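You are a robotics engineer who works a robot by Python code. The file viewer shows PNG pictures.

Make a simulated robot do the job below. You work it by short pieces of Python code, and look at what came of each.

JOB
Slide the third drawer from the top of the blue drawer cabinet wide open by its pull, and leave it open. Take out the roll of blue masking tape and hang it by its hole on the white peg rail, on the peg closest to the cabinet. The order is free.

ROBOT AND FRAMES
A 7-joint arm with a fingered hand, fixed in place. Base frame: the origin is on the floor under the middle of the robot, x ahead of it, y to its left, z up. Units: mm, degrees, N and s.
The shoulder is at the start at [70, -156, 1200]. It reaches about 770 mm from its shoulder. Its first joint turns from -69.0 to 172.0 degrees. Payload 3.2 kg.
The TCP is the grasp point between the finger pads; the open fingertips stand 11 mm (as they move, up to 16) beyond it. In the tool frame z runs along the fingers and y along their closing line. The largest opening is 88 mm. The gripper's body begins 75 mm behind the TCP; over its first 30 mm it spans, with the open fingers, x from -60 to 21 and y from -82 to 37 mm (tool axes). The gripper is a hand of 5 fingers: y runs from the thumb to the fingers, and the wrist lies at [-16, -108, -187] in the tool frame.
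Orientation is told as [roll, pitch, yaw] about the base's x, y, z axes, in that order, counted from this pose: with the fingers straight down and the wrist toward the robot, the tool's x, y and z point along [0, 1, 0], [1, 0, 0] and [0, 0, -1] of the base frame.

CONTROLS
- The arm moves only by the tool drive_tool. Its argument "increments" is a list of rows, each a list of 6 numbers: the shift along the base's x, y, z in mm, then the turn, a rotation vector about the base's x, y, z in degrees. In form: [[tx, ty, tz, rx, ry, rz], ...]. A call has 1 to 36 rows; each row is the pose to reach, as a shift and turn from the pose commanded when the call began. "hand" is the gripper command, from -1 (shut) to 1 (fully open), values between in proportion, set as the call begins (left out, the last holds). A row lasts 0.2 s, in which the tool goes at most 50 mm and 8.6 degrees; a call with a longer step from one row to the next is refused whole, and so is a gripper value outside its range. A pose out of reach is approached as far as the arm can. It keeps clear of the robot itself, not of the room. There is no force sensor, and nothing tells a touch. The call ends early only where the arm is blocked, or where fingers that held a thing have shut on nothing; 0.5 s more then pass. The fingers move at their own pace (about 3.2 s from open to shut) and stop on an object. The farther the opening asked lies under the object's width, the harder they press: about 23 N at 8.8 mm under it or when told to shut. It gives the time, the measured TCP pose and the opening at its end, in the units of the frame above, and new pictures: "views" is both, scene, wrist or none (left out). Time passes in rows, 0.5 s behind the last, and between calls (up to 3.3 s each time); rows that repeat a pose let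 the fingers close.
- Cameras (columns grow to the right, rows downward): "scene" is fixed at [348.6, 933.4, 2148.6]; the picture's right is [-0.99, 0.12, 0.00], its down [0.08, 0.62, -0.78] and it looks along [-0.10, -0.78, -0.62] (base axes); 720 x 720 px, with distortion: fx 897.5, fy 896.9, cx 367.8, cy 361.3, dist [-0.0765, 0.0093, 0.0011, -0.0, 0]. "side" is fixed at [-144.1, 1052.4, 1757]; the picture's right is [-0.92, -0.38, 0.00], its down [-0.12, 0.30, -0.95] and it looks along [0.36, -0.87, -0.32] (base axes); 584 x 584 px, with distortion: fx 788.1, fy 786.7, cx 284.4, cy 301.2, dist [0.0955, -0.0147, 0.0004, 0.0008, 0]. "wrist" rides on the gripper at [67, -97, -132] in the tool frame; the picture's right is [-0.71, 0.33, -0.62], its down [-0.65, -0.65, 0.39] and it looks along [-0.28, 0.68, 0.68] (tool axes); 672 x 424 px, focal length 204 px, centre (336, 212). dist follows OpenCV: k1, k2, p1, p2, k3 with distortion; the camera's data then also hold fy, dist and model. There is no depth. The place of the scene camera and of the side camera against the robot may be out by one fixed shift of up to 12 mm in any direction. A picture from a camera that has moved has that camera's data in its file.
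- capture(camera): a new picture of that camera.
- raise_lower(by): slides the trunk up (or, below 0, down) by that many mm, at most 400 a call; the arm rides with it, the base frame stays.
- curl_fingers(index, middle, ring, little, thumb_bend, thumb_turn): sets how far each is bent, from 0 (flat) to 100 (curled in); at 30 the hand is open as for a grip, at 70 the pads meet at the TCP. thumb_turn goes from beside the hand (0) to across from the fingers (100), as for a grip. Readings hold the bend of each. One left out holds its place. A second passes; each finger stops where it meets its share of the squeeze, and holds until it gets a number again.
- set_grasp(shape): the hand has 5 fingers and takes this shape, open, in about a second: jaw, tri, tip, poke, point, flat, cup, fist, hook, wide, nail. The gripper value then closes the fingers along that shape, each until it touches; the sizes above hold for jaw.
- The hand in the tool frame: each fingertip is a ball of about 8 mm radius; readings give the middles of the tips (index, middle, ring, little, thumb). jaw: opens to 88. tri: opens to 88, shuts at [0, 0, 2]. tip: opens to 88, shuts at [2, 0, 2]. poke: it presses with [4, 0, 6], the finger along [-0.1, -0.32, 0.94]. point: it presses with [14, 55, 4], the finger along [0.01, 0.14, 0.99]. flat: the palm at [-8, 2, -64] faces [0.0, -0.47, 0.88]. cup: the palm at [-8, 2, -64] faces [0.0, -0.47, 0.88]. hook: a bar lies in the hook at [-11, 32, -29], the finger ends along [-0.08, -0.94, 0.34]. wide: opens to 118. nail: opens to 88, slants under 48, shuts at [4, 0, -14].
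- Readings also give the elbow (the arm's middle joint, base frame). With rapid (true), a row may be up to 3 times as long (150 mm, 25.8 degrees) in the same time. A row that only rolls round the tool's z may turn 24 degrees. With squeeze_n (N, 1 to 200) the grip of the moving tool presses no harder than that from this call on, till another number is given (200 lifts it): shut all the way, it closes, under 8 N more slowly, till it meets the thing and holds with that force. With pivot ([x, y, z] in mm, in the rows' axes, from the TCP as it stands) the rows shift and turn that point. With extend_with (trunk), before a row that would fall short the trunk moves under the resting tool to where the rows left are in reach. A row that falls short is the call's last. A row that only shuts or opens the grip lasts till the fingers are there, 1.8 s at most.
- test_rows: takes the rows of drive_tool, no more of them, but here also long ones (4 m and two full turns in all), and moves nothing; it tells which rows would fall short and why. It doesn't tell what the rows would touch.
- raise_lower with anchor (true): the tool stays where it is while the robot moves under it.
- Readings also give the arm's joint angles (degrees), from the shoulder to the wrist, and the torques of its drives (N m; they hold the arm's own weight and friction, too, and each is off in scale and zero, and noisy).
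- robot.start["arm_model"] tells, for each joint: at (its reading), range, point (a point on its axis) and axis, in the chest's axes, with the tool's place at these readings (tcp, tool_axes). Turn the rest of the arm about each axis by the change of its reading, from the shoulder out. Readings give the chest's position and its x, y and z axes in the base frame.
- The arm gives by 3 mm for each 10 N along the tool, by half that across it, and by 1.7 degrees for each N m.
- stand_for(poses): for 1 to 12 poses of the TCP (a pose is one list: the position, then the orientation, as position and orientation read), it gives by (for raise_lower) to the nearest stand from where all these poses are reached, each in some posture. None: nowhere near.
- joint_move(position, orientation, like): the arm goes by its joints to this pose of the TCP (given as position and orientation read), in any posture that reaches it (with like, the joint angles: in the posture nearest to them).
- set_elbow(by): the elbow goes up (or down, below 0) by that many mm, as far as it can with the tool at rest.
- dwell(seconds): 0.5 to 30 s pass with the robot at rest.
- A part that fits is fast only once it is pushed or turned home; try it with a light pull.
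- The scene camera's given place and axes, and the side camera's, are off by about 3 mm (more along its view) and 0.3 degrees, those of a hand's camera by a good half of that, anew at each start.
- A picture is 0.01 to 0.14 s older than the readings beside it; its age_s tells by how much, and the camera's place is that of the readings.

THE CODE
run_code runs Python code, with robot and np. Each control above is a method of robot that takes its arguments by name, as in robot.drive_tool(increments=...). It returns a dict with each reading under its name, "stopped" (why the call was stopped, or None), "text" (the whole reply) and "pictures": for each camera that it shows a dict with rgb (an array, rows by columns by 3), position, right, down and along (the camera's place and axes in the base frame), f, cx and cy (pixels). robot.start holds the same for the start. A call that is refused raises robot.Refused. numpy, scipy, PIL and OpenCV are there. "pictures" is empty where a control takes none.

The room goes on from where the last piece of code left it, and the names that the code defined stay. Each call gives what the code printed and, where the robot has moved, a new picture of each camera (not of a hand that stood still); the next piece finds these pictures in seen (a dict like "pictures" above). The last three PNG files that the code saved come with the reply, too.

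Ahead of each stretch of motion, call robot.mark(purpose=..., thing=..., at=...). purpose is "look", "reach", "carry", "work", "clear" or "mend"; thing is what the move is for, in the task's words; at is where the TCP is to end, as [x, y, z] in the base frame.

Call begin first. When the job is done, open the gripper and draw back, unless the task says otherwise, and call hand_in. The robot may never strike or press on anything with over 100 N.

Request:
begin()

```text
The code runs in /workdir/runs/start0.
clock: 0.0
position: [344.3, -227.5, 1468.2]
orientation: [0.1, -0.2, 0.0]
grip_width: 87.8
shape: jaw
bend: [30.0, 30.0, 30.0, 30.0, 30.0, 98.0]
fingertips: [[8.9, 50.1, -1.1], [-9.4, 51.6, 1.9], [-27.6, 52.3, -1.1], [-46.5, 47.9, -20.0], [0.3, -53.5, 2.0]]
joint angles: [169.6, 46.0, 73.9, 66.9, -68.7, -115.2, 21.6]
joint torques: [3.72, -3.88, 2.36, -1.96, -0.22, 0.62, 0.06]
elbow: [110.3, -315.9, 1386.1]
trunk travel left (down, up): [-826.0, 14.0]
chest position: [-0.4, -2.9, 1200.9]
chest axes: [[1.0, 0.0, -0.0001], [0.0, 1.0, 0.0014], [0.0001, -0.0014, 1.0]]
at 0 s; pictures: scene, wrist, side
```

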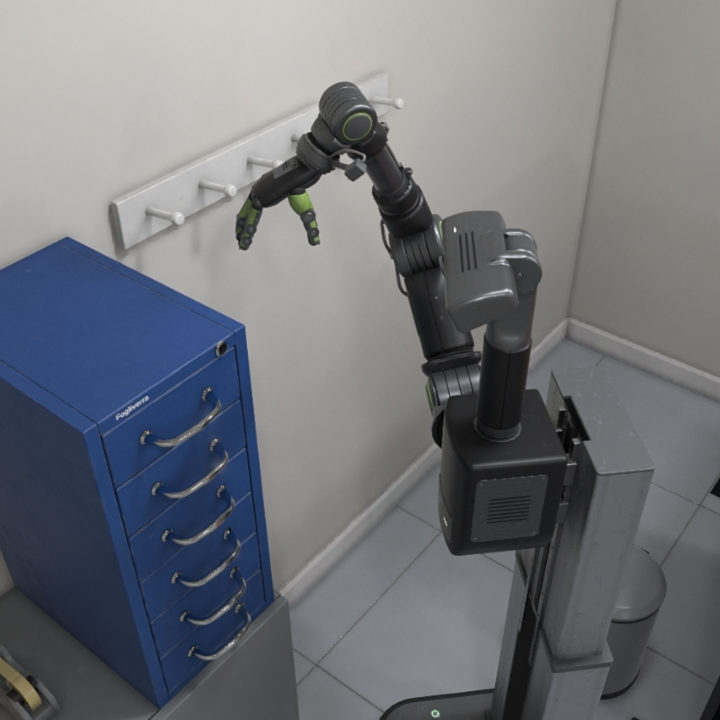

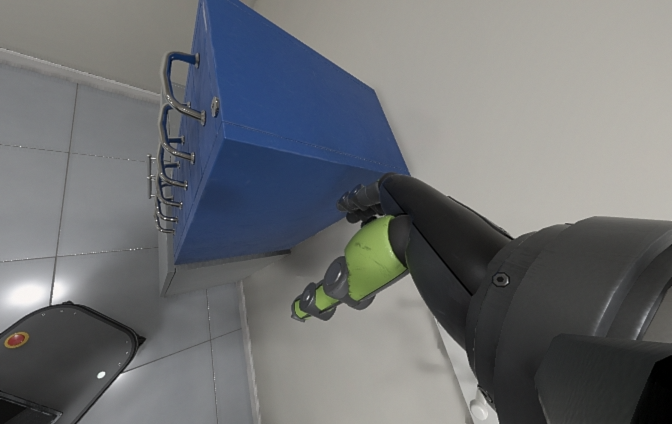

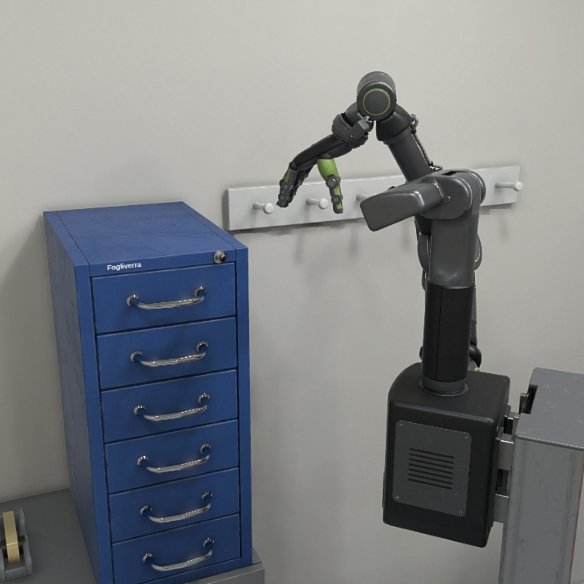

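```python
import numpy as np, cv2, json
from PIL import Image
print(robot.start.keys())
for k,v in robot.start.items():
    if k not in ('pictures',): print(k, v)
for c,p in robot.start['pictures'].items():
    print(c,{k:(v if k!='rgb' else v.shape) for k,v in p.items()})
P0=robot.start['pictures']
def crop(p,x0,y0,x1,y1,s,name):
    im=Image.fromarray(p['rgb'] if isinstance(p,dict) else p).crop((x0,y0,x1,y1)).resize((int((x1-x0)*s),int((y1-y0)*s)),Image.LANCZOS); im.save(name)
crop(P0['scene'],60,300,300,720,3,'a.png')
crop(P0['side'],30,170,300,584,3,'b.png')
```

```text
dict_keys(['stopped', 'text', 'clock', 'position', 'orientation', 'grip_width', 'shape', 'bend', 'fingertips', 'joint angles', 'joint torques', 'elbow', 'trunk travel left (down, up)', 'chest position', 'chest axes', 'pictures', 'arm_model'])
stopped None
text clock: 0.0
position: [344.3, -227.5, 1468.2]
orientation: [0.1, -0.2, 0.0]
grip_width: 87.8
shape: jaw
bend: [30.0, 30.0, 30.0, 30.0, 30.0, 98.0]
fingertips: [[8.9, 50.1, -1.1], [-9.4, 51.6, 1.9], [-27.6, 52.3, -1.1], [-46.5, 47.9, -20.0], [0.3, -53.5, 2.0]]
joint angles: [169.6, 46.0, 73.9, 66.9, -68.7, -115.2, 21.6]
joint torques: [3.72, -3.88, 2.36, -1.96, -0.22, 0.62, 0.06]
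elbow: [110.3, -315.9, 1386.1]
trunk travel left (down, up): [-826.0, 14.0]
chest position: [-0.4, -2.9, 1200.9]
chest axes: [[1.0, 0.0, -0.0001], [0.0, 1.0, 0.0014], [0.0001, -0.0014, 1.0]]
clock 0.0
position [344.3, -227.5, 1468.2]
orientation [0.1, -0.2, 0.0]
grip_width 87.8
shape jaw
bend [30.0, 30.0, 30.0, 30.0, 30.0, 98.0]
fingertips [[8.9, 50.1, -1.1], [-9.4, 51.6, 1.9], [-27.6, 52.3, -1.1], [-46.5, 47.9, -20.0], [0.3, -53.5, 2.0]]
joint angles [169.6, 46.0, 73.9, 66.9, -68.7, -115.2, 21.6]
joint torques [3.72, -3.88, 2.36, -1.96, -0.22, 0.62, 0.06]
elbow [110.3, -315.9, 1386.1]
trunk travel left (down, up) [-826.0, 14.0]
chest position [-0.4, -2.9, 1200.9]
chest axes [[1.0, 0.0, -0.0001], [0.0, 1.0, 0.0014], [0.0001, -0.0014, 1.0]]
arm_model {'at': [169.59, 45.96, 73.92, 66.93, -68.67, -115.16, 21.58], 'range': [[-66.0, 170.0], [-23.0, 147.0], [-147.0, 147.0], [2.0, 144.0], [-164.0, 164.0], [-115.0, 115.0], [-172.0, 172.0]], 'point': [[69.9, -88.4, 0.4], [69.9, -154.0, 0.5], [79.3, -207.5, 51.5], [112.3, -313.6, 188.3], [151.3, -307.2, 281.0], [236.6, -238.4, 455.2], [269.8, -238.5, 411.3]], 'axis': [[0.0, -1.0, 0.0014], [0.9836, -0.0003, -0.1806], [0.1256, -0.7179, 0.6847], [-0.9091, 0.1931, 0.3691], [0.4146, 0.3341, 0.8465], [0.2933, -0.9296, 0.2232], [0.6034, -0.001, -0.7974]], 'slides': [False, False, False, False, False, False, False], 'tcp': [344.7, -222.5, 268.6], 'tool_axes': [[-0.0001, 1.0, -0.0013], [1.0, 0.0001, 0.002], [0.002, -0.0013, -1.0]]}
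scene {'position': array([ 348.6,  933.4, 2148.6]), 'right': array([-0.9926,  0.1216,  0.    ]), 'down': array([ 0.0755,  0.6159, -0.7842]), 'along': array([-0.0953, -0.7784, -0.6205]), 'f': 897.5, 'cx': 367.8, 'cy': 361.3, 'fy': 896.9, 'dist': array([-0.0765,  0.0093,  0.0011, -0.    ,  0.    ]), 'model': 'radial', 'age_s': 0.091, 'rgb': (720, 720, 3)}
wrist {'position': array([ 246.3, -160.5, 1599.7]), 'right': array([ 0.3293, -0.7087,  0.624 ]), 'down': array([-0.6537, -0.6479, -0.391 ]), 'along': array([ 0.6814, -0.2791, -0.6766]), 'f': 203.6, 'cx': 336.0, 'cy': 212.0, 'age_s': 0.042, 'rgb': (424, 672, 3)}
side {'position': array([-144.1, 1052.4, 1757. ]), 'right': array([-0.9247, -0.3808,  0.    ]), 'down': array([-0.1232,  0.2991, -0.9462]), 'along': array([ 0.3603, -0.8749, -0.3235]), 'f': 788.1, 'cx': 284.4, 'cy': 301.2, 'fy': 786.7, 'dist': array([ 0.0955, -0.0147,  0.0004,  0.0008,  0.    ]), 'model': 'radial', 'age_s': 0.091, 'rgb': (584, 584, 3)}
at 0 s; pictures: a.png, b.png
```

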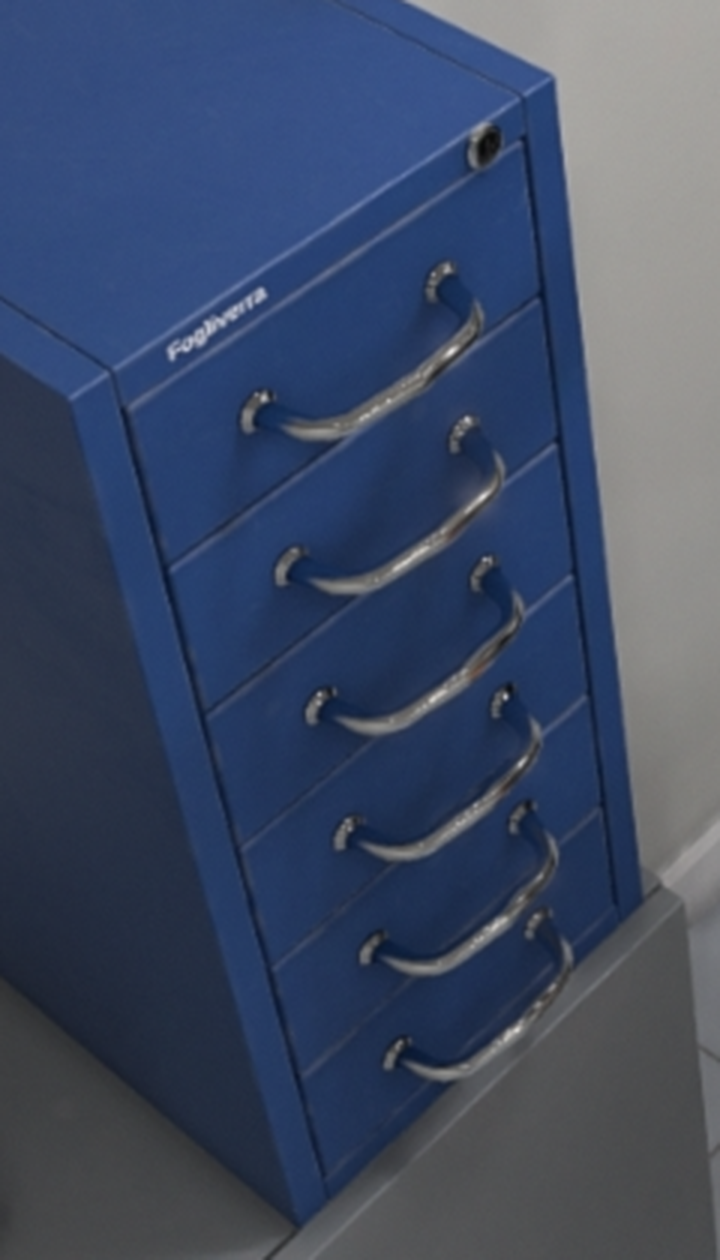

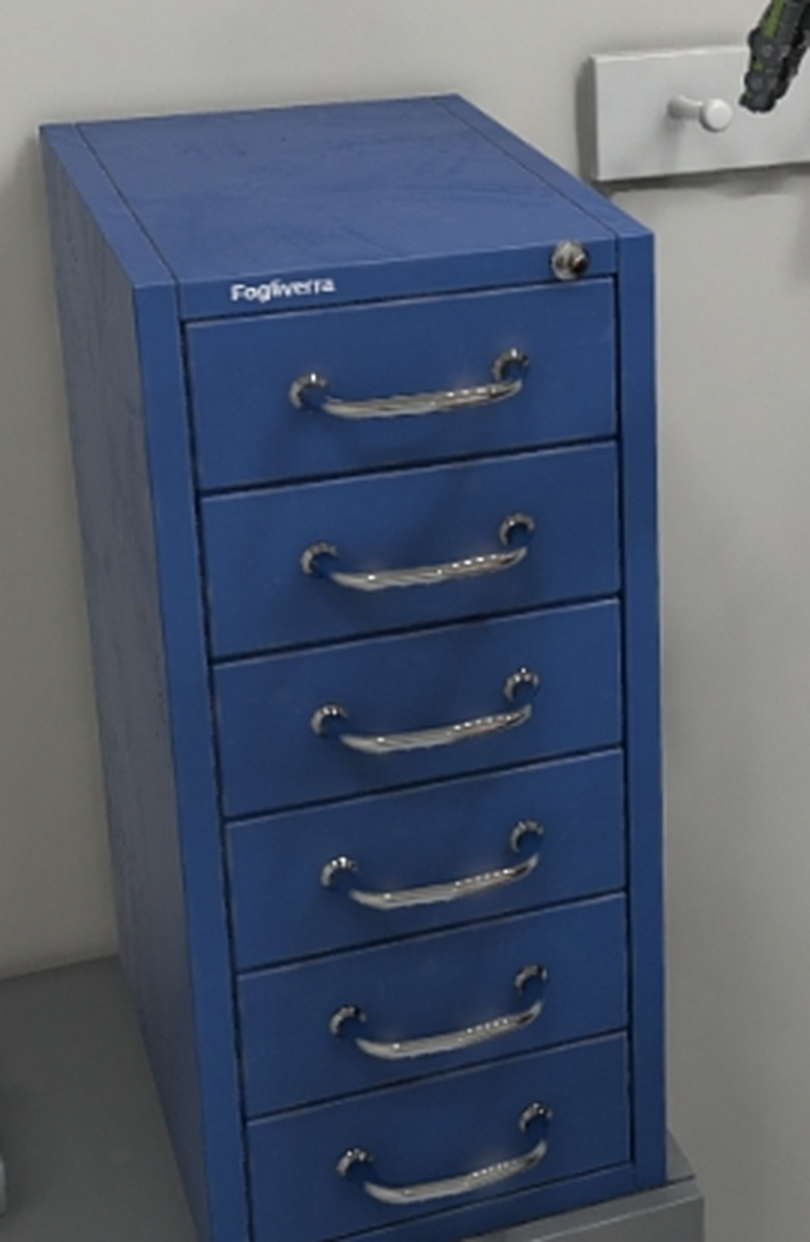

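```python
def ray(p,u,v):
    fx=p['f']; fy=p.get('fy',fx)
    K=np.array([[fx,0,p['cx']],[0,fy,p['cy']],[0,0,1]])
    d=np.array(p.get('dist',np.zeros(5)),float)
    x,y=cv2.undistortPoints(np.array([[[u,v]]],float),K,d)[0,0]
    r=x*np.array(p['right'])+y*np.array(p['down'])+np.array(p['along'])
    return np.array(p['position'],float), r/np.linalg.norm(r)
def proj(p,X):
    X=np.atleast_2d(np.array(X,float))-p['position']
    c=np.c_[X@p['right'],X@p['down'],X@p['along']]
    fx=p['f']; fy=p.get('fy',fx)
    K=np.array([[fx,0,p['cx']],[0,fy,p['cy']],[0,0,1]])
    d=np.array(p.get('dist',np.zeros(5)),float)
    return cv2.projectPoints(c,np.zeros(3),np.zeros(3),K,d)[0][:,0]
def tri(*obs):
    A=np.zeros((3,3));b=np.zeros(3);rs=[]
    for p,uv in obs:
        o,d=ray(p,*uv);M=np.eye(3)-np.outer(d,d);A+=M;b+=M@o;rs.append((o,M))
    X=np.linalg.solve(A,b)
    return X,[round(float(np.linalg.norm(M@(X-o))),1) for o,M in rs]
np.set_printoptions(precision=1,suppress=True)
S=P0['scene'];D=P0['side'];W=P0['wrist']
sc=lambda x,y:(60+x/3-.5,300+y/3-.5)
sd=lambda x,y:(30+x/3-.5,170+y/3-.5)
pts={'TFL':(sc(72,401),sd(134,287)),'TFR':(sc(555,77),sd(654,233)),'TBR':((67,237),sd(457,95)),
'h1L':(sc(257,411),sd(309,391)),'h1R':(sc(442,283),sd(511,366)),
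'h2L':(sc(291,567),sd(320,561)),'h2R':(sc(464,436),sd(517,529)),
'h3L':(sc(321,707),sd(330,720)),'h3R':(sc(486,576),sd(522,684)),
'h4L':(sc(348,834),sd(340,873)),'h4R':(sc(504,702),sd(527,836)),
'h5L':(sc(374,949),sd(347,1021)),'h5R':(sc(523,818),sd(532,978)),
'h6L':(sc(397,1055),sd(355,1165)),'h6R':(sc(539,924),sd(536,1117)),
'lock':(sc(486,146),sd(570,261)),
'd3TL':(sc(207,714),sd(213,662)),'d3TR':(sc(558,443),sd(620,596)),
'd3BL':(sc(241,851),sd(226,820)),'d3BR':(sc(573,574),sd(624,746)),
'peg1tip':((178,218),sd(715,115)),
}
T={}
for k,(a,b) in pts.items():
    T[k],e=tri((S,a),(D,b)); print(k,T[k],e, proj(W,T[k])[0])
crop(S,90,60,420,280,4,'a.png')
crop(D,210,140,540,250,4,'b.png')
crop(W,120,0,440,320,4,'c.png')
```

```text
TFL [ 590.2  110.6 1419.2] [3.3, 3.3] [197.2 -27.2]
TFR [ 394.1  -87.8 1418.5] [3.4, 3.4] [219.7 138.9]
TBR [ 676.2 -368.6 1418.8] [4.5, 4.5] [411.8 179.5]
h1L [ 530.7   51.8 1352.8] [3.6, 3.6] [193.7  58.8]
h1R [ 451.9  -24.6 1353.2] [3.7, 3.7] [197.9 116.6]
h2L [ 530.3   52.5 1256. ] [3.5, 3.5] [185.  106.9]
h2R [ 452.   -24.3 1257.4] [4.0, 4.0] [188.1 157.8]
h3L [ 529.9   53.7 1161.4] [4.0, 4.0] [178.8 139.7]
h3R [ 451.   -21.6 1163.4] [4.3, 4.3] [180.  184.6]
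h4L [ 529.8   53.7 1065.7] [4.4, 4.4] [174.8 164.5]
h4R [ 452.   -23.9 1065.2] [3.9, 3.9] [176.8 205.9]
h5L [529.6  55.  971. ] [4.0, 4.0] [171.2 183.2]
h5R [450.8 -21.7 972. ] [4.2, 4.2] [172.2 220.4]
h6L [530.   54.5 873.8] [3.9, 3.9] [169.1 198.7]
h6R [451.1 -21.9 876.3] [4.0, 4.0] [169.7 232.4]
lock [ 426.9  -50.9 1408.9] [2.9, 2.9] [209.9 106.8]
d3TL [ 573.6   93.4 1206.9] [3.0, 3.0] [181.4 102.4]
d3TR [ 410.7  -68.7 1205.6] [3.9, 3.9] [187.9 204.6]
d3BL [ 572.6   96.  1112.4] [4.4, 4.4] [175.7 131.9]
d3BR [ 411.  -70. 1109.] [4.1, 4.1] [182.4 224.4]
peg1tip [ 502.1 -421.  1409.8] [2.9, 2.9] [417.5 253.1]
at 0 s; pictures: a.png, b.png, c.png
```

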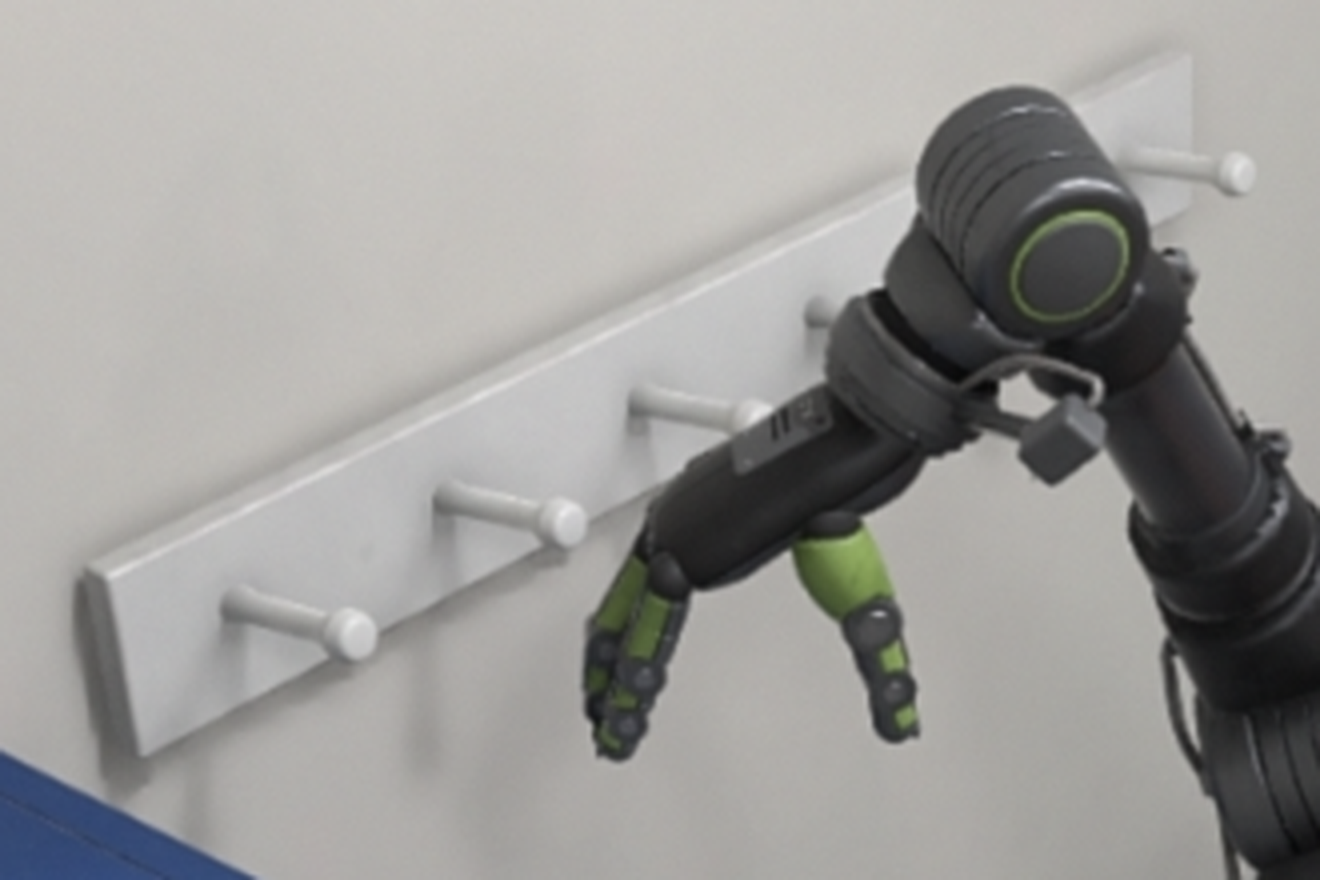

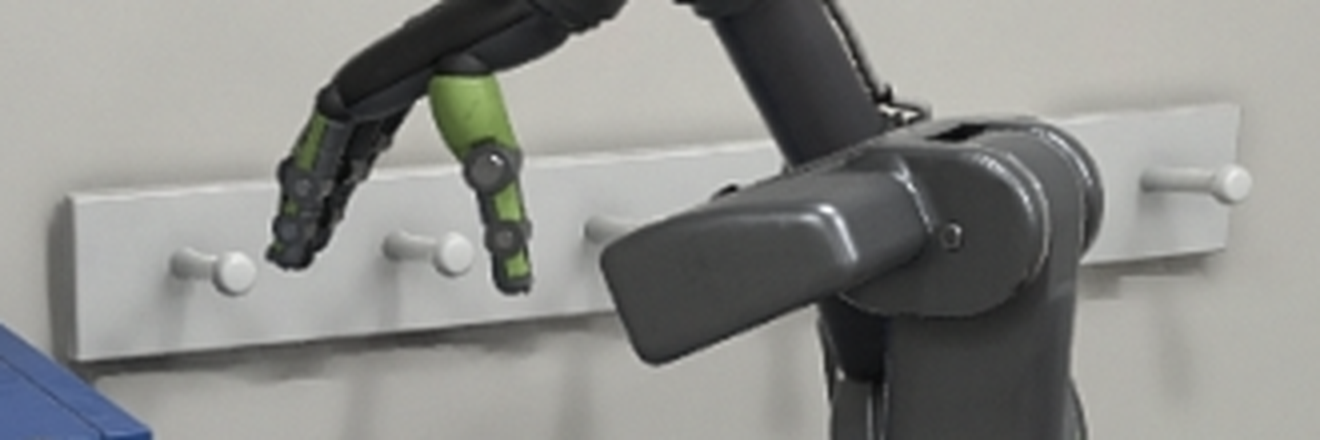

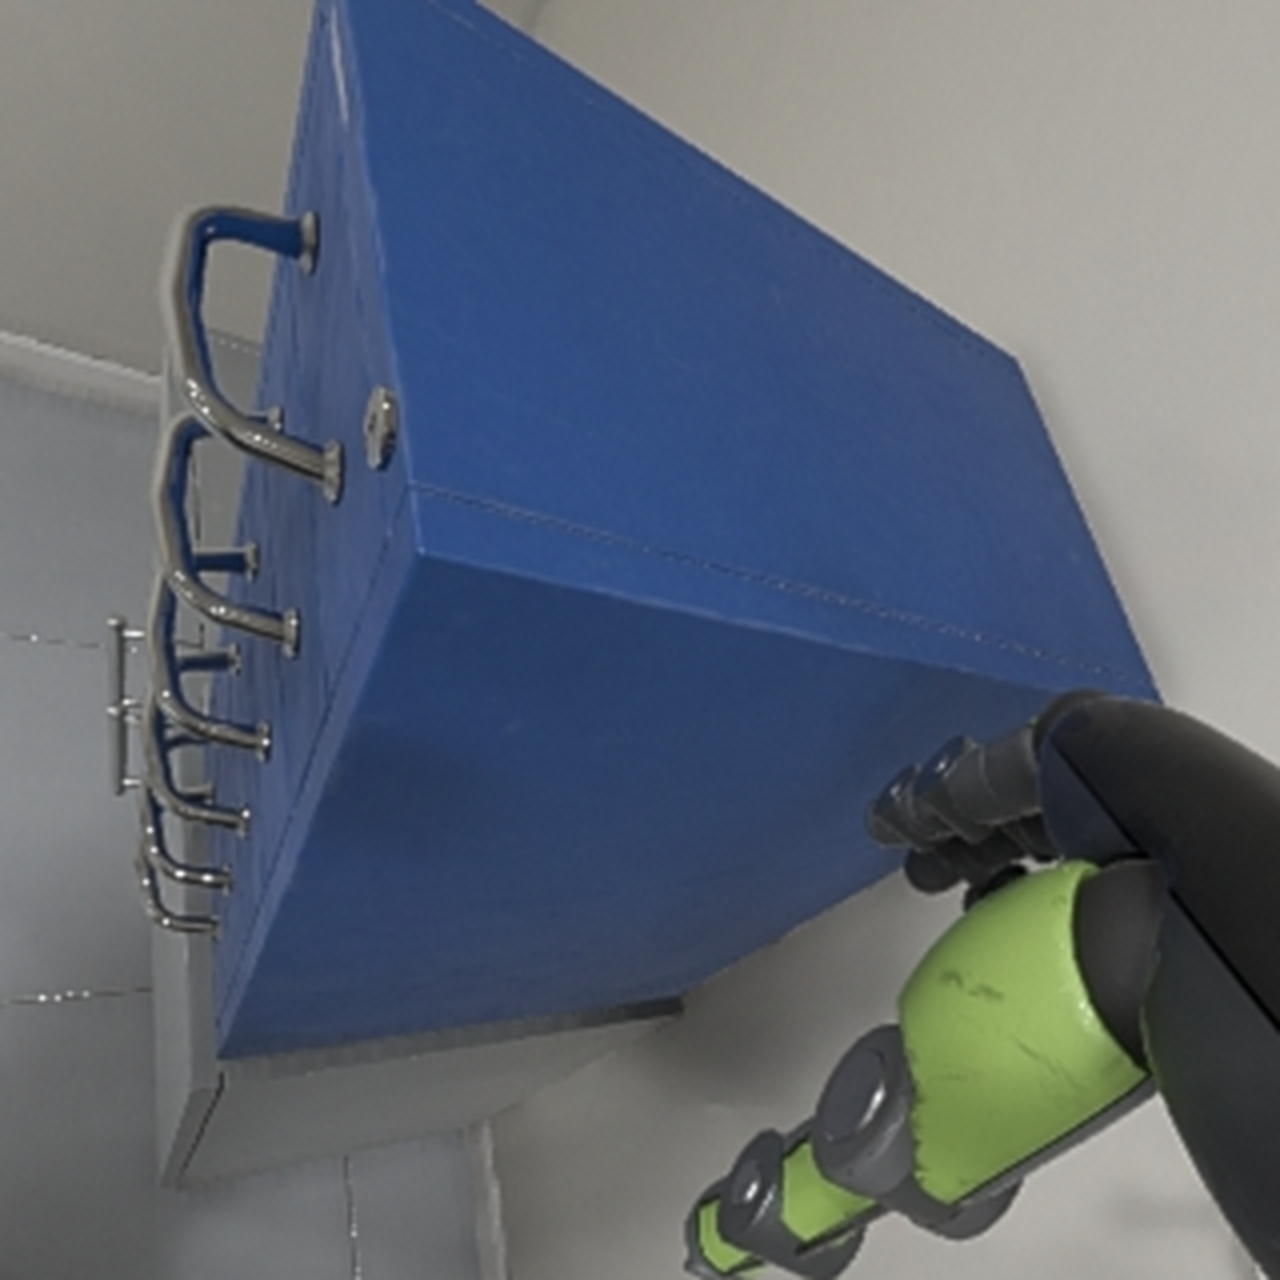

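```python
from scipy.spatial.transform import Rotation as Rot
from PIL import ImageDraw
R0=np.array([[0,1,0],[1,0,0],[0,0,-1]],float).T
def Rof(o): return Rot.from_euler('xyz',o,degrees=True).as_matrix()@R0
def oof(R): return Rot.from_matrix(R@R0.T).as_euler('xyz',degrees=True)
def avg(cam,n=6):
    ps=[robot.capture(camera=cam)['pictures'][cam] for _ in range(n)]
    p=dict(ps[-1]); p['rgb']=np.mean([q['rgb'] for q in ps],0).round().astype(np.uint8); return p
def view(p,x0,y0,x1,y1,s,name,pts=None,lines=None,gamma=1.0,px=None):
    a=p['rgb']
    if gamma!=1: a=(255*(a/255.)**gamma).astype(np.uint8)
    im=Image.fromarray(a).crop((x0,y0,x1,y1)).resize((int((x1-x0)*s),int((y1-y0)*s)),Image.BICUBIC)
    d=ImageDraw.Draw(im)
    f=lambda q:((q[0]+.5-x0)*s,(q[1]+.5-y0)*s)
    if pts is not None:
        for q in proj(p,pts):
            x,y=f(q); d.ellipse((x-3,y-3,x+3,y+3),outline=(255,0,0))
    if lines is not None:
        for L in lines:
            d.line([f(q) for q in proj(p,L)],fill=(255,255,0),width=1)
    if name: im.save(name)
    return im
S=avg('scene');D=avg('side');W=avg('wrist')
st=robot.start
tips0=np.array(st['position'])+np.array(st['fingertips'])@Rof(st['orientation']).T
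print(tips0)
view(S,220,170,340,270,9,'a.png',tips0,gamma=.7)
view(D,260,140,360,230,10,'b.png',tips0,gamma=.7)
view(W,270,160,430,340,6,'c.png',tips0,gamma=.7)
print(robot.capture(camera='side')['text'])
```

```text
[[ 394.4 -218.6 1469.5]
 [ 395.9 -236.9 1466.5]
 [ 396.6 -255.1 1469.4]
 [ 392.1 -274.  1488.3]
 [ 290.8 -227.2 1466. ]]
taken
at 0 s; pictures: a.png, b.png, c.png
```

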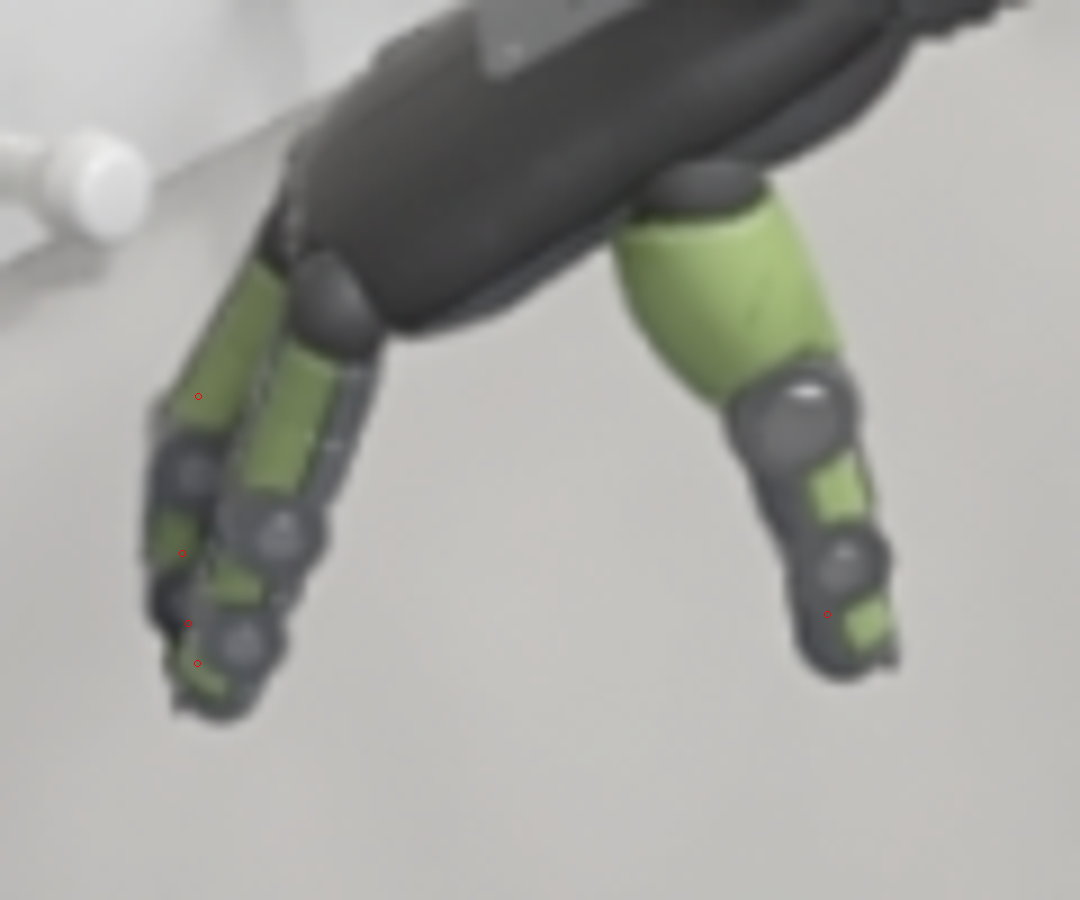

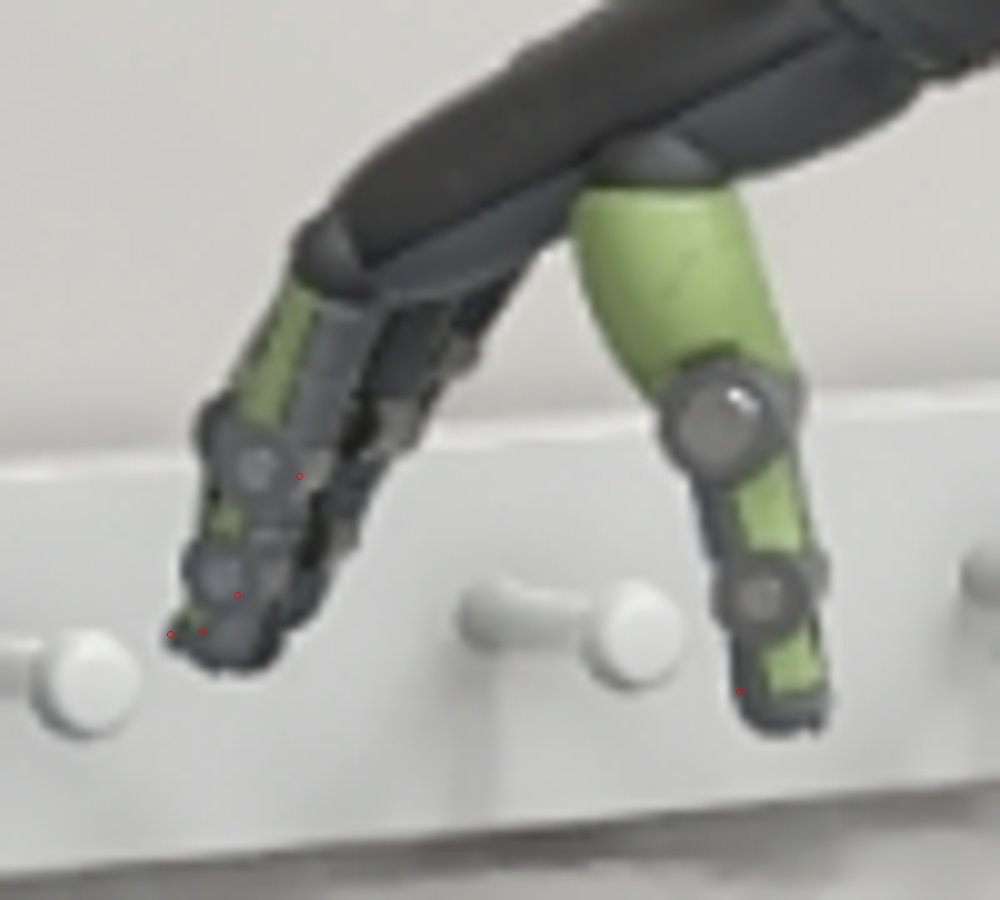

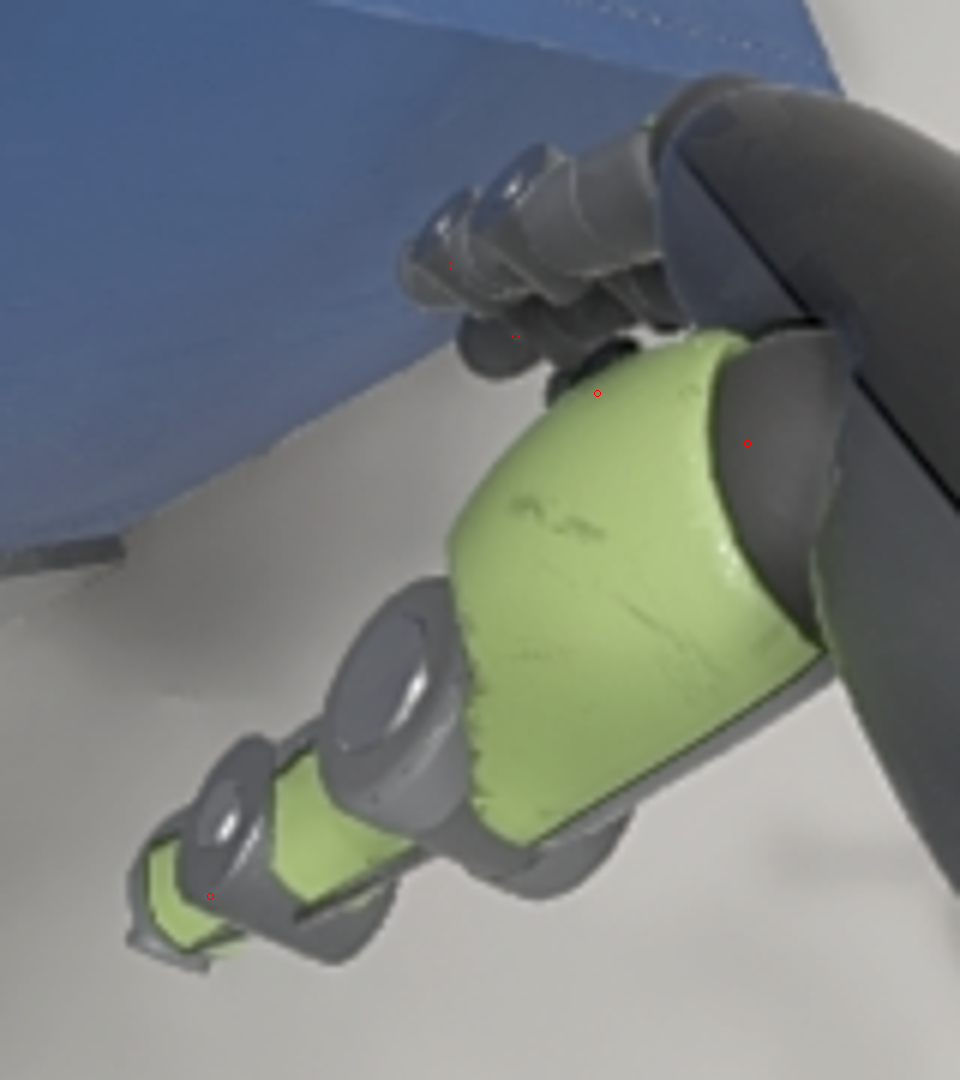

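```python
from scipy.optimize import least_squares
def adj(p,dp,dr):
    q=dict(p); Rm=Rot.from_rotvec(np.radians(dr)).as_matrix()
    q['position']=np.array(p['position'])+dp
    for k in('right','down','along'): q[k]=Rm@np.array(p[k])
    return q
def adjw(p,dp,dr):
    A=np.c_[p['right'],p['down'],p['along']]
    return adj(p,A@dp,A@dr)
cf=lambda x0,y0,s:(lambda x,y:(x0+x/s-.5,y0+y/s-.5))
wr=cf(120,0,4); s2=cf(90,60,4); d2=cf(210,140,4); s3=cf(220,170,9); d3=cf(260,140,10); w3=cf(270,160,6)
obs=[]
for k,(a,b) in pts.items():
    if k[0]!='d' and k!='peg1tip': obs+= [('S',k,a),('D',k,b)]
for k,a in {'TFR':(421,553),'TBL':(1015,358),'h1L':(310,241),'h1R':(334,471),'h2R':(291,633),'h3L':(252,560),'h3R':(264,741),'h4L':(236,659),'h4R':(244,820),'h5R':(228,878),'h6R':(216,928),'lock':(376,428),'BFR':(218,1057)}.items(): obs.append(('W',k,wr(*a)))
obs+=[('D','TBL',sd(39,126)),('D','BFR',sd(667,1181)),('S','BFL',sc(300,1226)),('S','BFR',sc(642,899))]
obs+=[('S','th',s3(840,637)),('S','ix',s3(220,678)),('D','th',d3(777,690)),('D','ix',d3(213,630)),('W','ix',w3(437,270)),('W','mi',w3(495,343)),('W','th',w3(185,890))]
obs+=[('S','p1',s2(355,636)),('D','p1',d2(236,273)),('S','p2',s2(567,524)),('D','p2',d2(455,254)),('S','p6',s2(1240,174)),('D','p6',d2(1236,183)),
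('S','b1',s2(235,603)),('D','b1',d2(184,263)),('S','b2',s2(446,497)),('D','b2',d2(397,245)),
('S','rTL',s2(106,576)),('D','rTL',d2(73,198)),('S','rBL',s2(141,757)),('D','rBL',d2(77,361)),('S','rTR',s2(1191,55)),('D','rTR',d2(1240,104))]
Z=np.array([0,0,1.])
free=['lock','p1','p2','p6','b1','b2','rTL','rBL','rTR']
def model(x):
    cx,cy,yaw,w,dep,zt,z1,pitch,hw,zb,dz=x[:11]
    n=np.array([np.cos(np.radians(yaw)),np.sin(np.radians(yaw)),0]);u=np.cross(n,Z);c=np.array([cx,cy,0])
    M={'TFL':c+u*w/2+Z*zt,'TFR':c-u*w/2+Z*zt,'TBL':c+u*w/2+Z*zt-n*dep,'TBR':c-u*w/2+Z*zt-n*dep,'BFL':c+u*w/2+Z*zb,'BFR':c-u*w/2+Z*zb}
    for i in range(6):
        M[f'h{i+1}L']=c+u*hw+Z*(z1-i*pitch)+n*2;M[f'h{i+1}R']=c-u*hw+Z*(z1-i*pitch)+n*2
    M['th']=tips0[4]-Z*dz;M['ix']=tips0[0]-Z*dz;M['mi']=tips0[1]-Z*dz
    e=x[11:32]
    cams={'S':adj(S,e[0:3]+e[3:6],e[6:9]),'D':adj(D,e[0:3]+e[9:12],e[12:15]),'W':adjw(W,e[15:18],e[18:21])}
    for i,k in enumerate(free): M[k]=x[32+3*i:35+3*i]
    return M,cams,(c,u,n)
sig=np.r_[[6]*3,[3]*3,[.25]*3,[3]*3,[.25]*3,[1.5]*3,[.15]*3]
def res(x):
    M,cams,_=model(x)
    r=[(proj(cams[c],M[k])[0]-uv)/(1.0 if k in('th','ix','mi') else .5) for c,k,uv in obs]
    return np.r_[np.ravel(r),x[11:32]/sig,x[10]/2]
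x0=np.r_[492,11,135,280,400,1419,1353,96,55,820,0,np.zeros(21),np.ravel([tri(*[({'S':S,'D':D,'W':W}[c],uv) for c,kk,uv in obs if kk==k])[0] for k in free])]
sol=least_squares(res,x0); xs=sol.x
cov=np.linalg.inv(sol.jac.T@sol.jac)
print(xs[:11],np.sqrt(np.diag(cov))[:11]);print(np.round(xs[11:32],2).tolist(),sol.cost,len(obs))
M,cams,(C,U,N)=model(xs)
loc=lambda X:np.array([(X-C)@U,(X-C)@N,X[2]])
glob=lambda a,b,z:C+U*a+N*b+Z*z
for k in free: print(k,M[k],loc(M[k]))
view(cams['S'],140,460,260,570,9,'a.png',[M['h3L'],M['h3R']])
view(cams['D'],120,370,230,440,9,'b.png',[M['h3L'],M['h3R']])
view(cams['W'],140,40,230,200,8,'c.png',[M[k] for k in M if k[0]=='h'])
```

```text
[ 498.2   10.2  135.2  278.2  397.4 1416.7 1350.1   96.2   55.2  800.5
    2.7] [1.1 1.1 0.1 1.2 2.  1.5 1.6 0.4 0.3 3.5 1.3]
[3.12, -1.73, -1.95, 0.7, -1.9, -0.19, -0.06, -0.0, -0.0, 0.08, 1.46, -0.29, 0.05, 0.07, 0.21, 1.12, -0.25, -1.25, -0.23, -0.05, -0.22] 25.677985865649262 72
lock [ 432.1  -51.6 1407.1] [ -90.4    3.3 1407.1]
p1 [ 507.1 -421.1 1407.8] [-299.6 -310.4 1407.8]
p2 [ 418.6 -510.  1407.9] [-425.  -310.3 1407.9]
p6 [  64.4 -868.7 1407.1] [-929.1 -312.  1407.1]
b1 [ 562.4 -476.8 1397.5] [-300.  -388.8 1397.5]
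b2 [ 473.9 -566.4 1396.9] [-426.  -389.3 1396.9]
rTL [ 606.8 -433.6 1437. ] [-238.1 -389.8 1437. ]
rBL [ 606.7 -434.4 1348.7] [-238.7 -390.4 1348.7]
rTR [  77.4 -964.3 1437.7] [-987.7 -388.6 1437.7]
at 0 s; pictures: a.png, b.png, c.png
```

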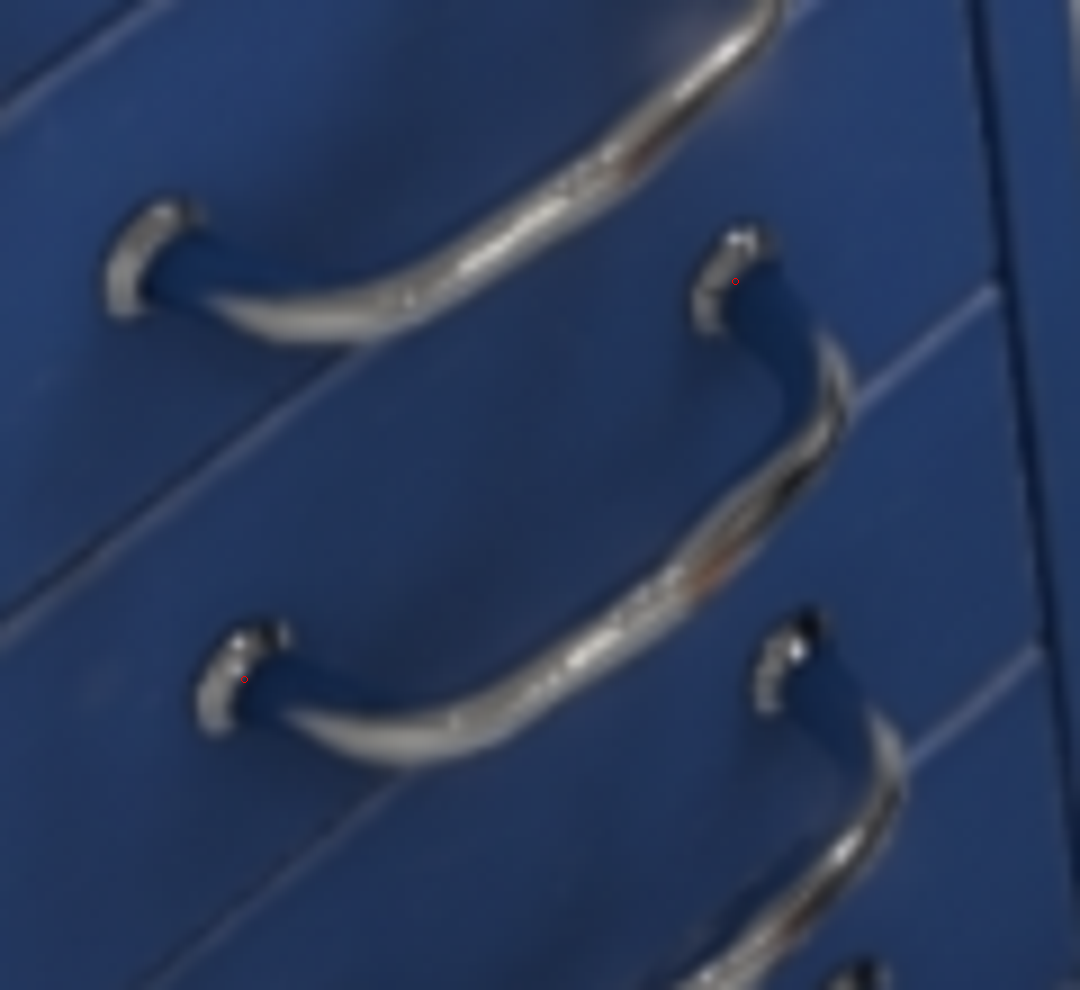

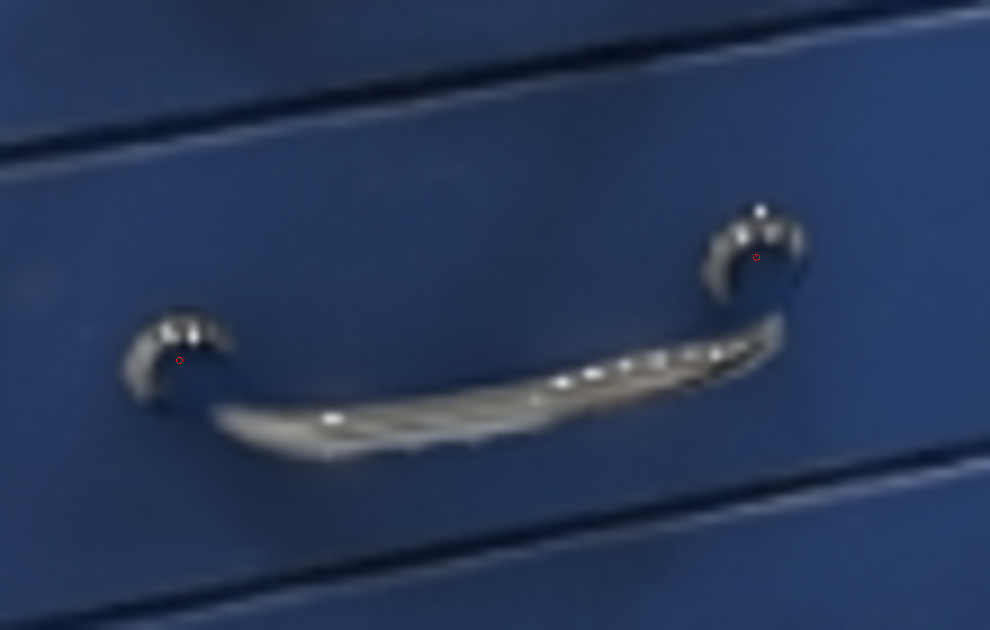

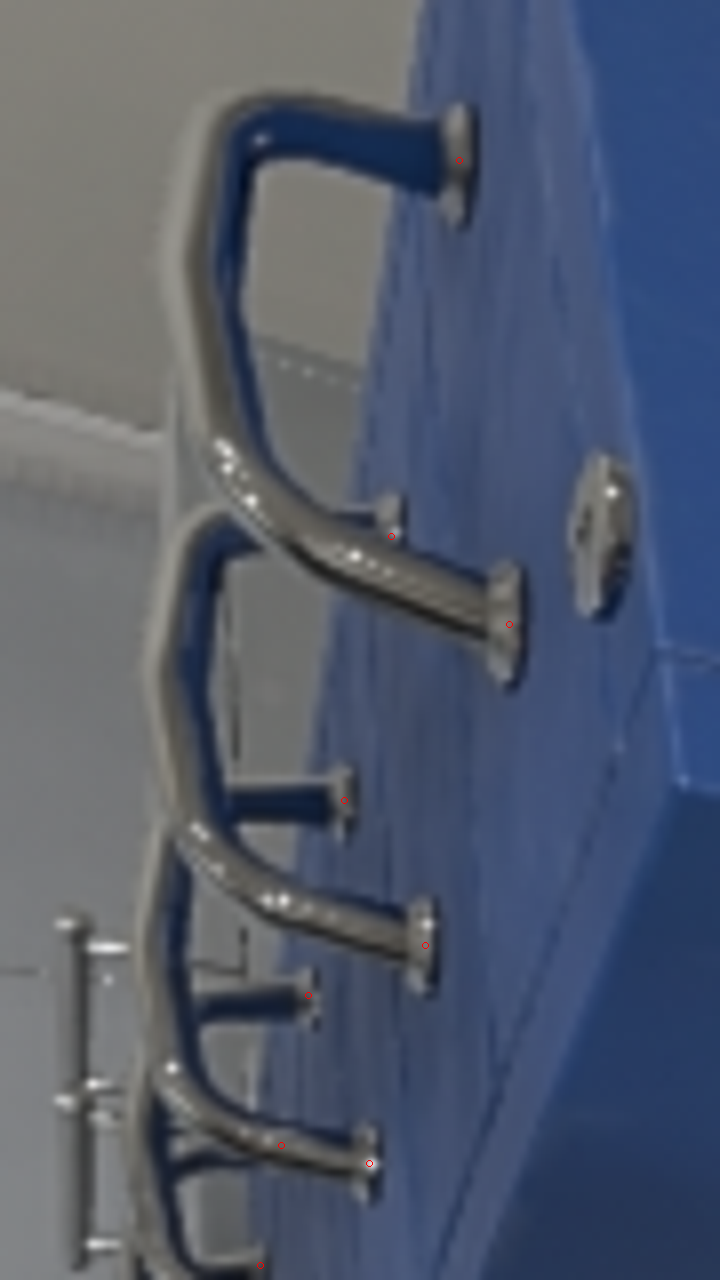

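```python
def onz(p,uv,z):
    o,d=ray(p,*uv); return o+d*(z-o[2])/d[2]
z1=xs[6];pitch=xs[7];z3=z1-2*pitch; print('z3',z3,U,N)
w4=cf(140,40,8)
for q in [(430,155),(340,130),(270,128),(222,170),(203,270),(225,400),(255,490),(330,550),(420,585),(480,610),(162,270),(243,270)]: print(q,loc(onz(cams['W'],w4(*q),z1)))
s4=cf(140,460,9)
for q in [(300,700),(380,728),(470,715),(600,645),(700,565),(790,470),(818,400),(785,330)]: print(q,loc(onz(cams['S'],s4(*q),z3)))
# robot's body
for k,a,b in [('head front L low',(459,331),(374,230)),('head front L top',(449,307),(360,203)),('torso bottom FL',(455,554),(385,520)),('torso bottom BL',(548,544),(486,546)),('torso top BL',(566,458),(497,424)),('torso top FL',(460,466),(392,402)),('neck base',(498,428),(444,385)),('col top L B',(654,469),(584,440)),('col top L F',(596,473),(515,436))]:
    X,e=tri((cams['S'],a),(cams['D'],b));print(k,X,e,loc(X))
AM=robot.start['arm_model']
q0=np.array(AM['at']);JP=np.array(AM['point']);JA=np.array(AM['axis']);JA/=np.linalg.norm(JA,axis=1)[:,None];JR=np.array(AM['range'])
def fk(q,chest=np.array([-0.4,-2.9,1200.9]),CA=np.array(st['chest axes']).T):
    R=np.eye(3);t=np.zeros(3);P=[]
    for i in range(7):
        P.append(R@JP[i]+t)
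        Ri=Rot.from_rotvec(JA[i]*np.radians(q[i]-q0[i])).as_matrix()
        t=t+R@(JP[i]-Ri@JP[i]);R=R@Ri
    return chest+CA@(R@np.array(AM['tcp'])+t),CA@R@np.array(AM['tool_axes']).T,chest+np.array(P)@CA.T
print(fk(q0))
print(fk(np.zeros(7)))
```

```text
z3 1157.6910478886 [ 0.7  0.7 -0. ] [-0.7  0.7  0. ]
(430, 155) [  53.4    6.7 1350.1]
(340, 130) [  50.1   20.3 1350.1]
(270, 128) [  43.2   30.4 1350.1]
(222, 170) [  28.2   37.3 1350.1]
(203, 270) [   3.1   40.4 1350.1]
(225, 400) [ -24.    38.4 1350.1]
(255, 490) [ -41.2   35.2 1350.1]
(330, 550) [ -49.5   26.1 1350.1]
(420, 585) [ -51.7   14.3 1350.1]
(480, 610) [ -53.7    6.  1350.1]
(162, 270) [  -0.1   45.6 1350.1]
(243, 270) [   6.3   35.2 1350.1]
(300, 700) [  52.6   12.2 1157.7]
(380, 728) [  48.7   26.5 1157.7]
(470, 715) [  38.    35.8 1157.7]
(600, 645) [  14.9   41.5 1157.7]
(700, 565) [  -7.    42.1 1157.7]
(790, 470) [ -30.7   39.  1157.7]
(818, 400) [ -44.6   31.7 1157.7]
(785, 330) [ -52.5   16.3 1157.7]
head front L low [ 137.4   80.5 1507.9] [1.0, 1.0] [-204.5  305.5 1507.9]
head front L top [ 154.2   85.2 1545. ] [1.6, 1.6] [-189.3  296.8 1545. ]
torso bottom FL [ 110.4   56.2 1060.5] [0.0, 0.0] [-240.9  307.5 1060.5]
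torso bottom BL [ -37.2   55.  1058.7] [1.3, 1.3] [-345.7  411.3 1058.7]
torso top BL [ -37.4   60.2 1252.6] [0.0, 0.0] [-342.2  415.1 1252.6]
torso top FL [ 111.8   49.7 1248.9] [3.3, 3.3] [-244.4  301.9 1248.9]
neck base [  47.7    0.3 1267.4] [1.6, 1.6] [-324.6  312.5 1267.4]
col top L B [-142.5  119.7 1280. ] [3.2, 3.2] [-374.1  531.6 1280. ]
col top L F [ -65.3  104.6 1263.2] [0.3, 0.3] [-330.3  466.2 1263.2]
(array([ 344.3, -225.8, 1469.2]), array([[-0.,  1.,  0.],
       [ 1.,  0.,  0.],
       [ 0.,  0., -1.]]), array([[  69.5,  -91.3, 1201.2],
       [  69.5, -156.9, 1201.2],
       [  78.9, -210.5, 1252.1],
       [ 111.9, -316.8, 1388.7],
       [ 150.9, -310.5, 1481.5],
       [ 236.2, -241.9, 1655.7],
       [ 269.4, -242. , 1611.8]]))
(array([  43. , -140.6,  436.1]), array([[-0. ,  0.8, -0.6],
       [ 1. ,  0. ,  0. ],
       [ 0. , -0.6, -0.8]]), array([[  69.5,  -91.3, 1201.2],
       [  69.5, -156.9, 1201.2],
       [  69.5, -156.9, 1126.7],
       [  41.3, -156.9,  952.7],
       [  69.4, -156.9,  855.9],
       [  69.4, -156.8,  650.1],
       [  69.4, -156.9,  595. ]]))
at 0 s; pictures: none, as the robot has not moved
```

```python
Rs=Rof(st['orientation']);ps=np.array(st['position'])
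tl=lambda X:Rs.T@(X-ps)
for k,a,b,c in [('ixMCP',(335,305),(327,255),None),('ixPIP',(278,535),(255,468),(515,190)),('ixDIP',(240,642),(222,572),(445,222)),('thMCP',(790,425),(722,422),(388,690)),('thIP',(842,567),(760,595),(222,815)),('thbase',(695,205),(650,170),None)]:
    o=[(cams['S'],s3(*a)),(cams['D'],d3(*b))]+([(cams['W'],w3(*c))] if c else [])
    X,e=tri(*o);print(k,tl(X),e)
def onpl(p,uv,P,nrm):
    o,d=ray(p,*uv); return o+d*((P-o)@nrm)/(d@nrm)
# grid in tool x=0 plane
lines=[]
for y in range(-160,81,20): lines.append([ps+Rs@np.array([0,y,z]) for z in (-240,20)])
for z in range(-240,21,20): lines.append([ps+Rs@np.array([0,y,z]) for y in (-160,80)])
view(cams['D'],250,55,430,235,6,'a.png',pts=[ps],lines=lines,gamma=.6)
view(cams['S'],210,70,410,270,6,'b.png',pts=[ps],lines=lines,gamma=.6)
view(cams['S'],340,120,670,600,2.5,'c.png',pts=fk(q0)[2],gamma=.6)
```

```text
ixMCP [ 10.8  27.5 -66.8] [0.9, 0.9]
ixPIP [ 16.9  39.  -30. ] [0.4, 0.6, 0.5]
ixDIP [ 16.1  46.1 -10.6] [0.3, 0.6, 0.4]
thMCP [ 12.9 -44.6 -42.6] [0.7, 0.8, 0.3]
thIP [  9.  -51.6 -13.2] [0.3, 0.4, 0.3]
thbase [ 13.9 -31.  -84. ] [1.0, 1.0]
at 0 s; pictures: a.png, b.png, c.png
```

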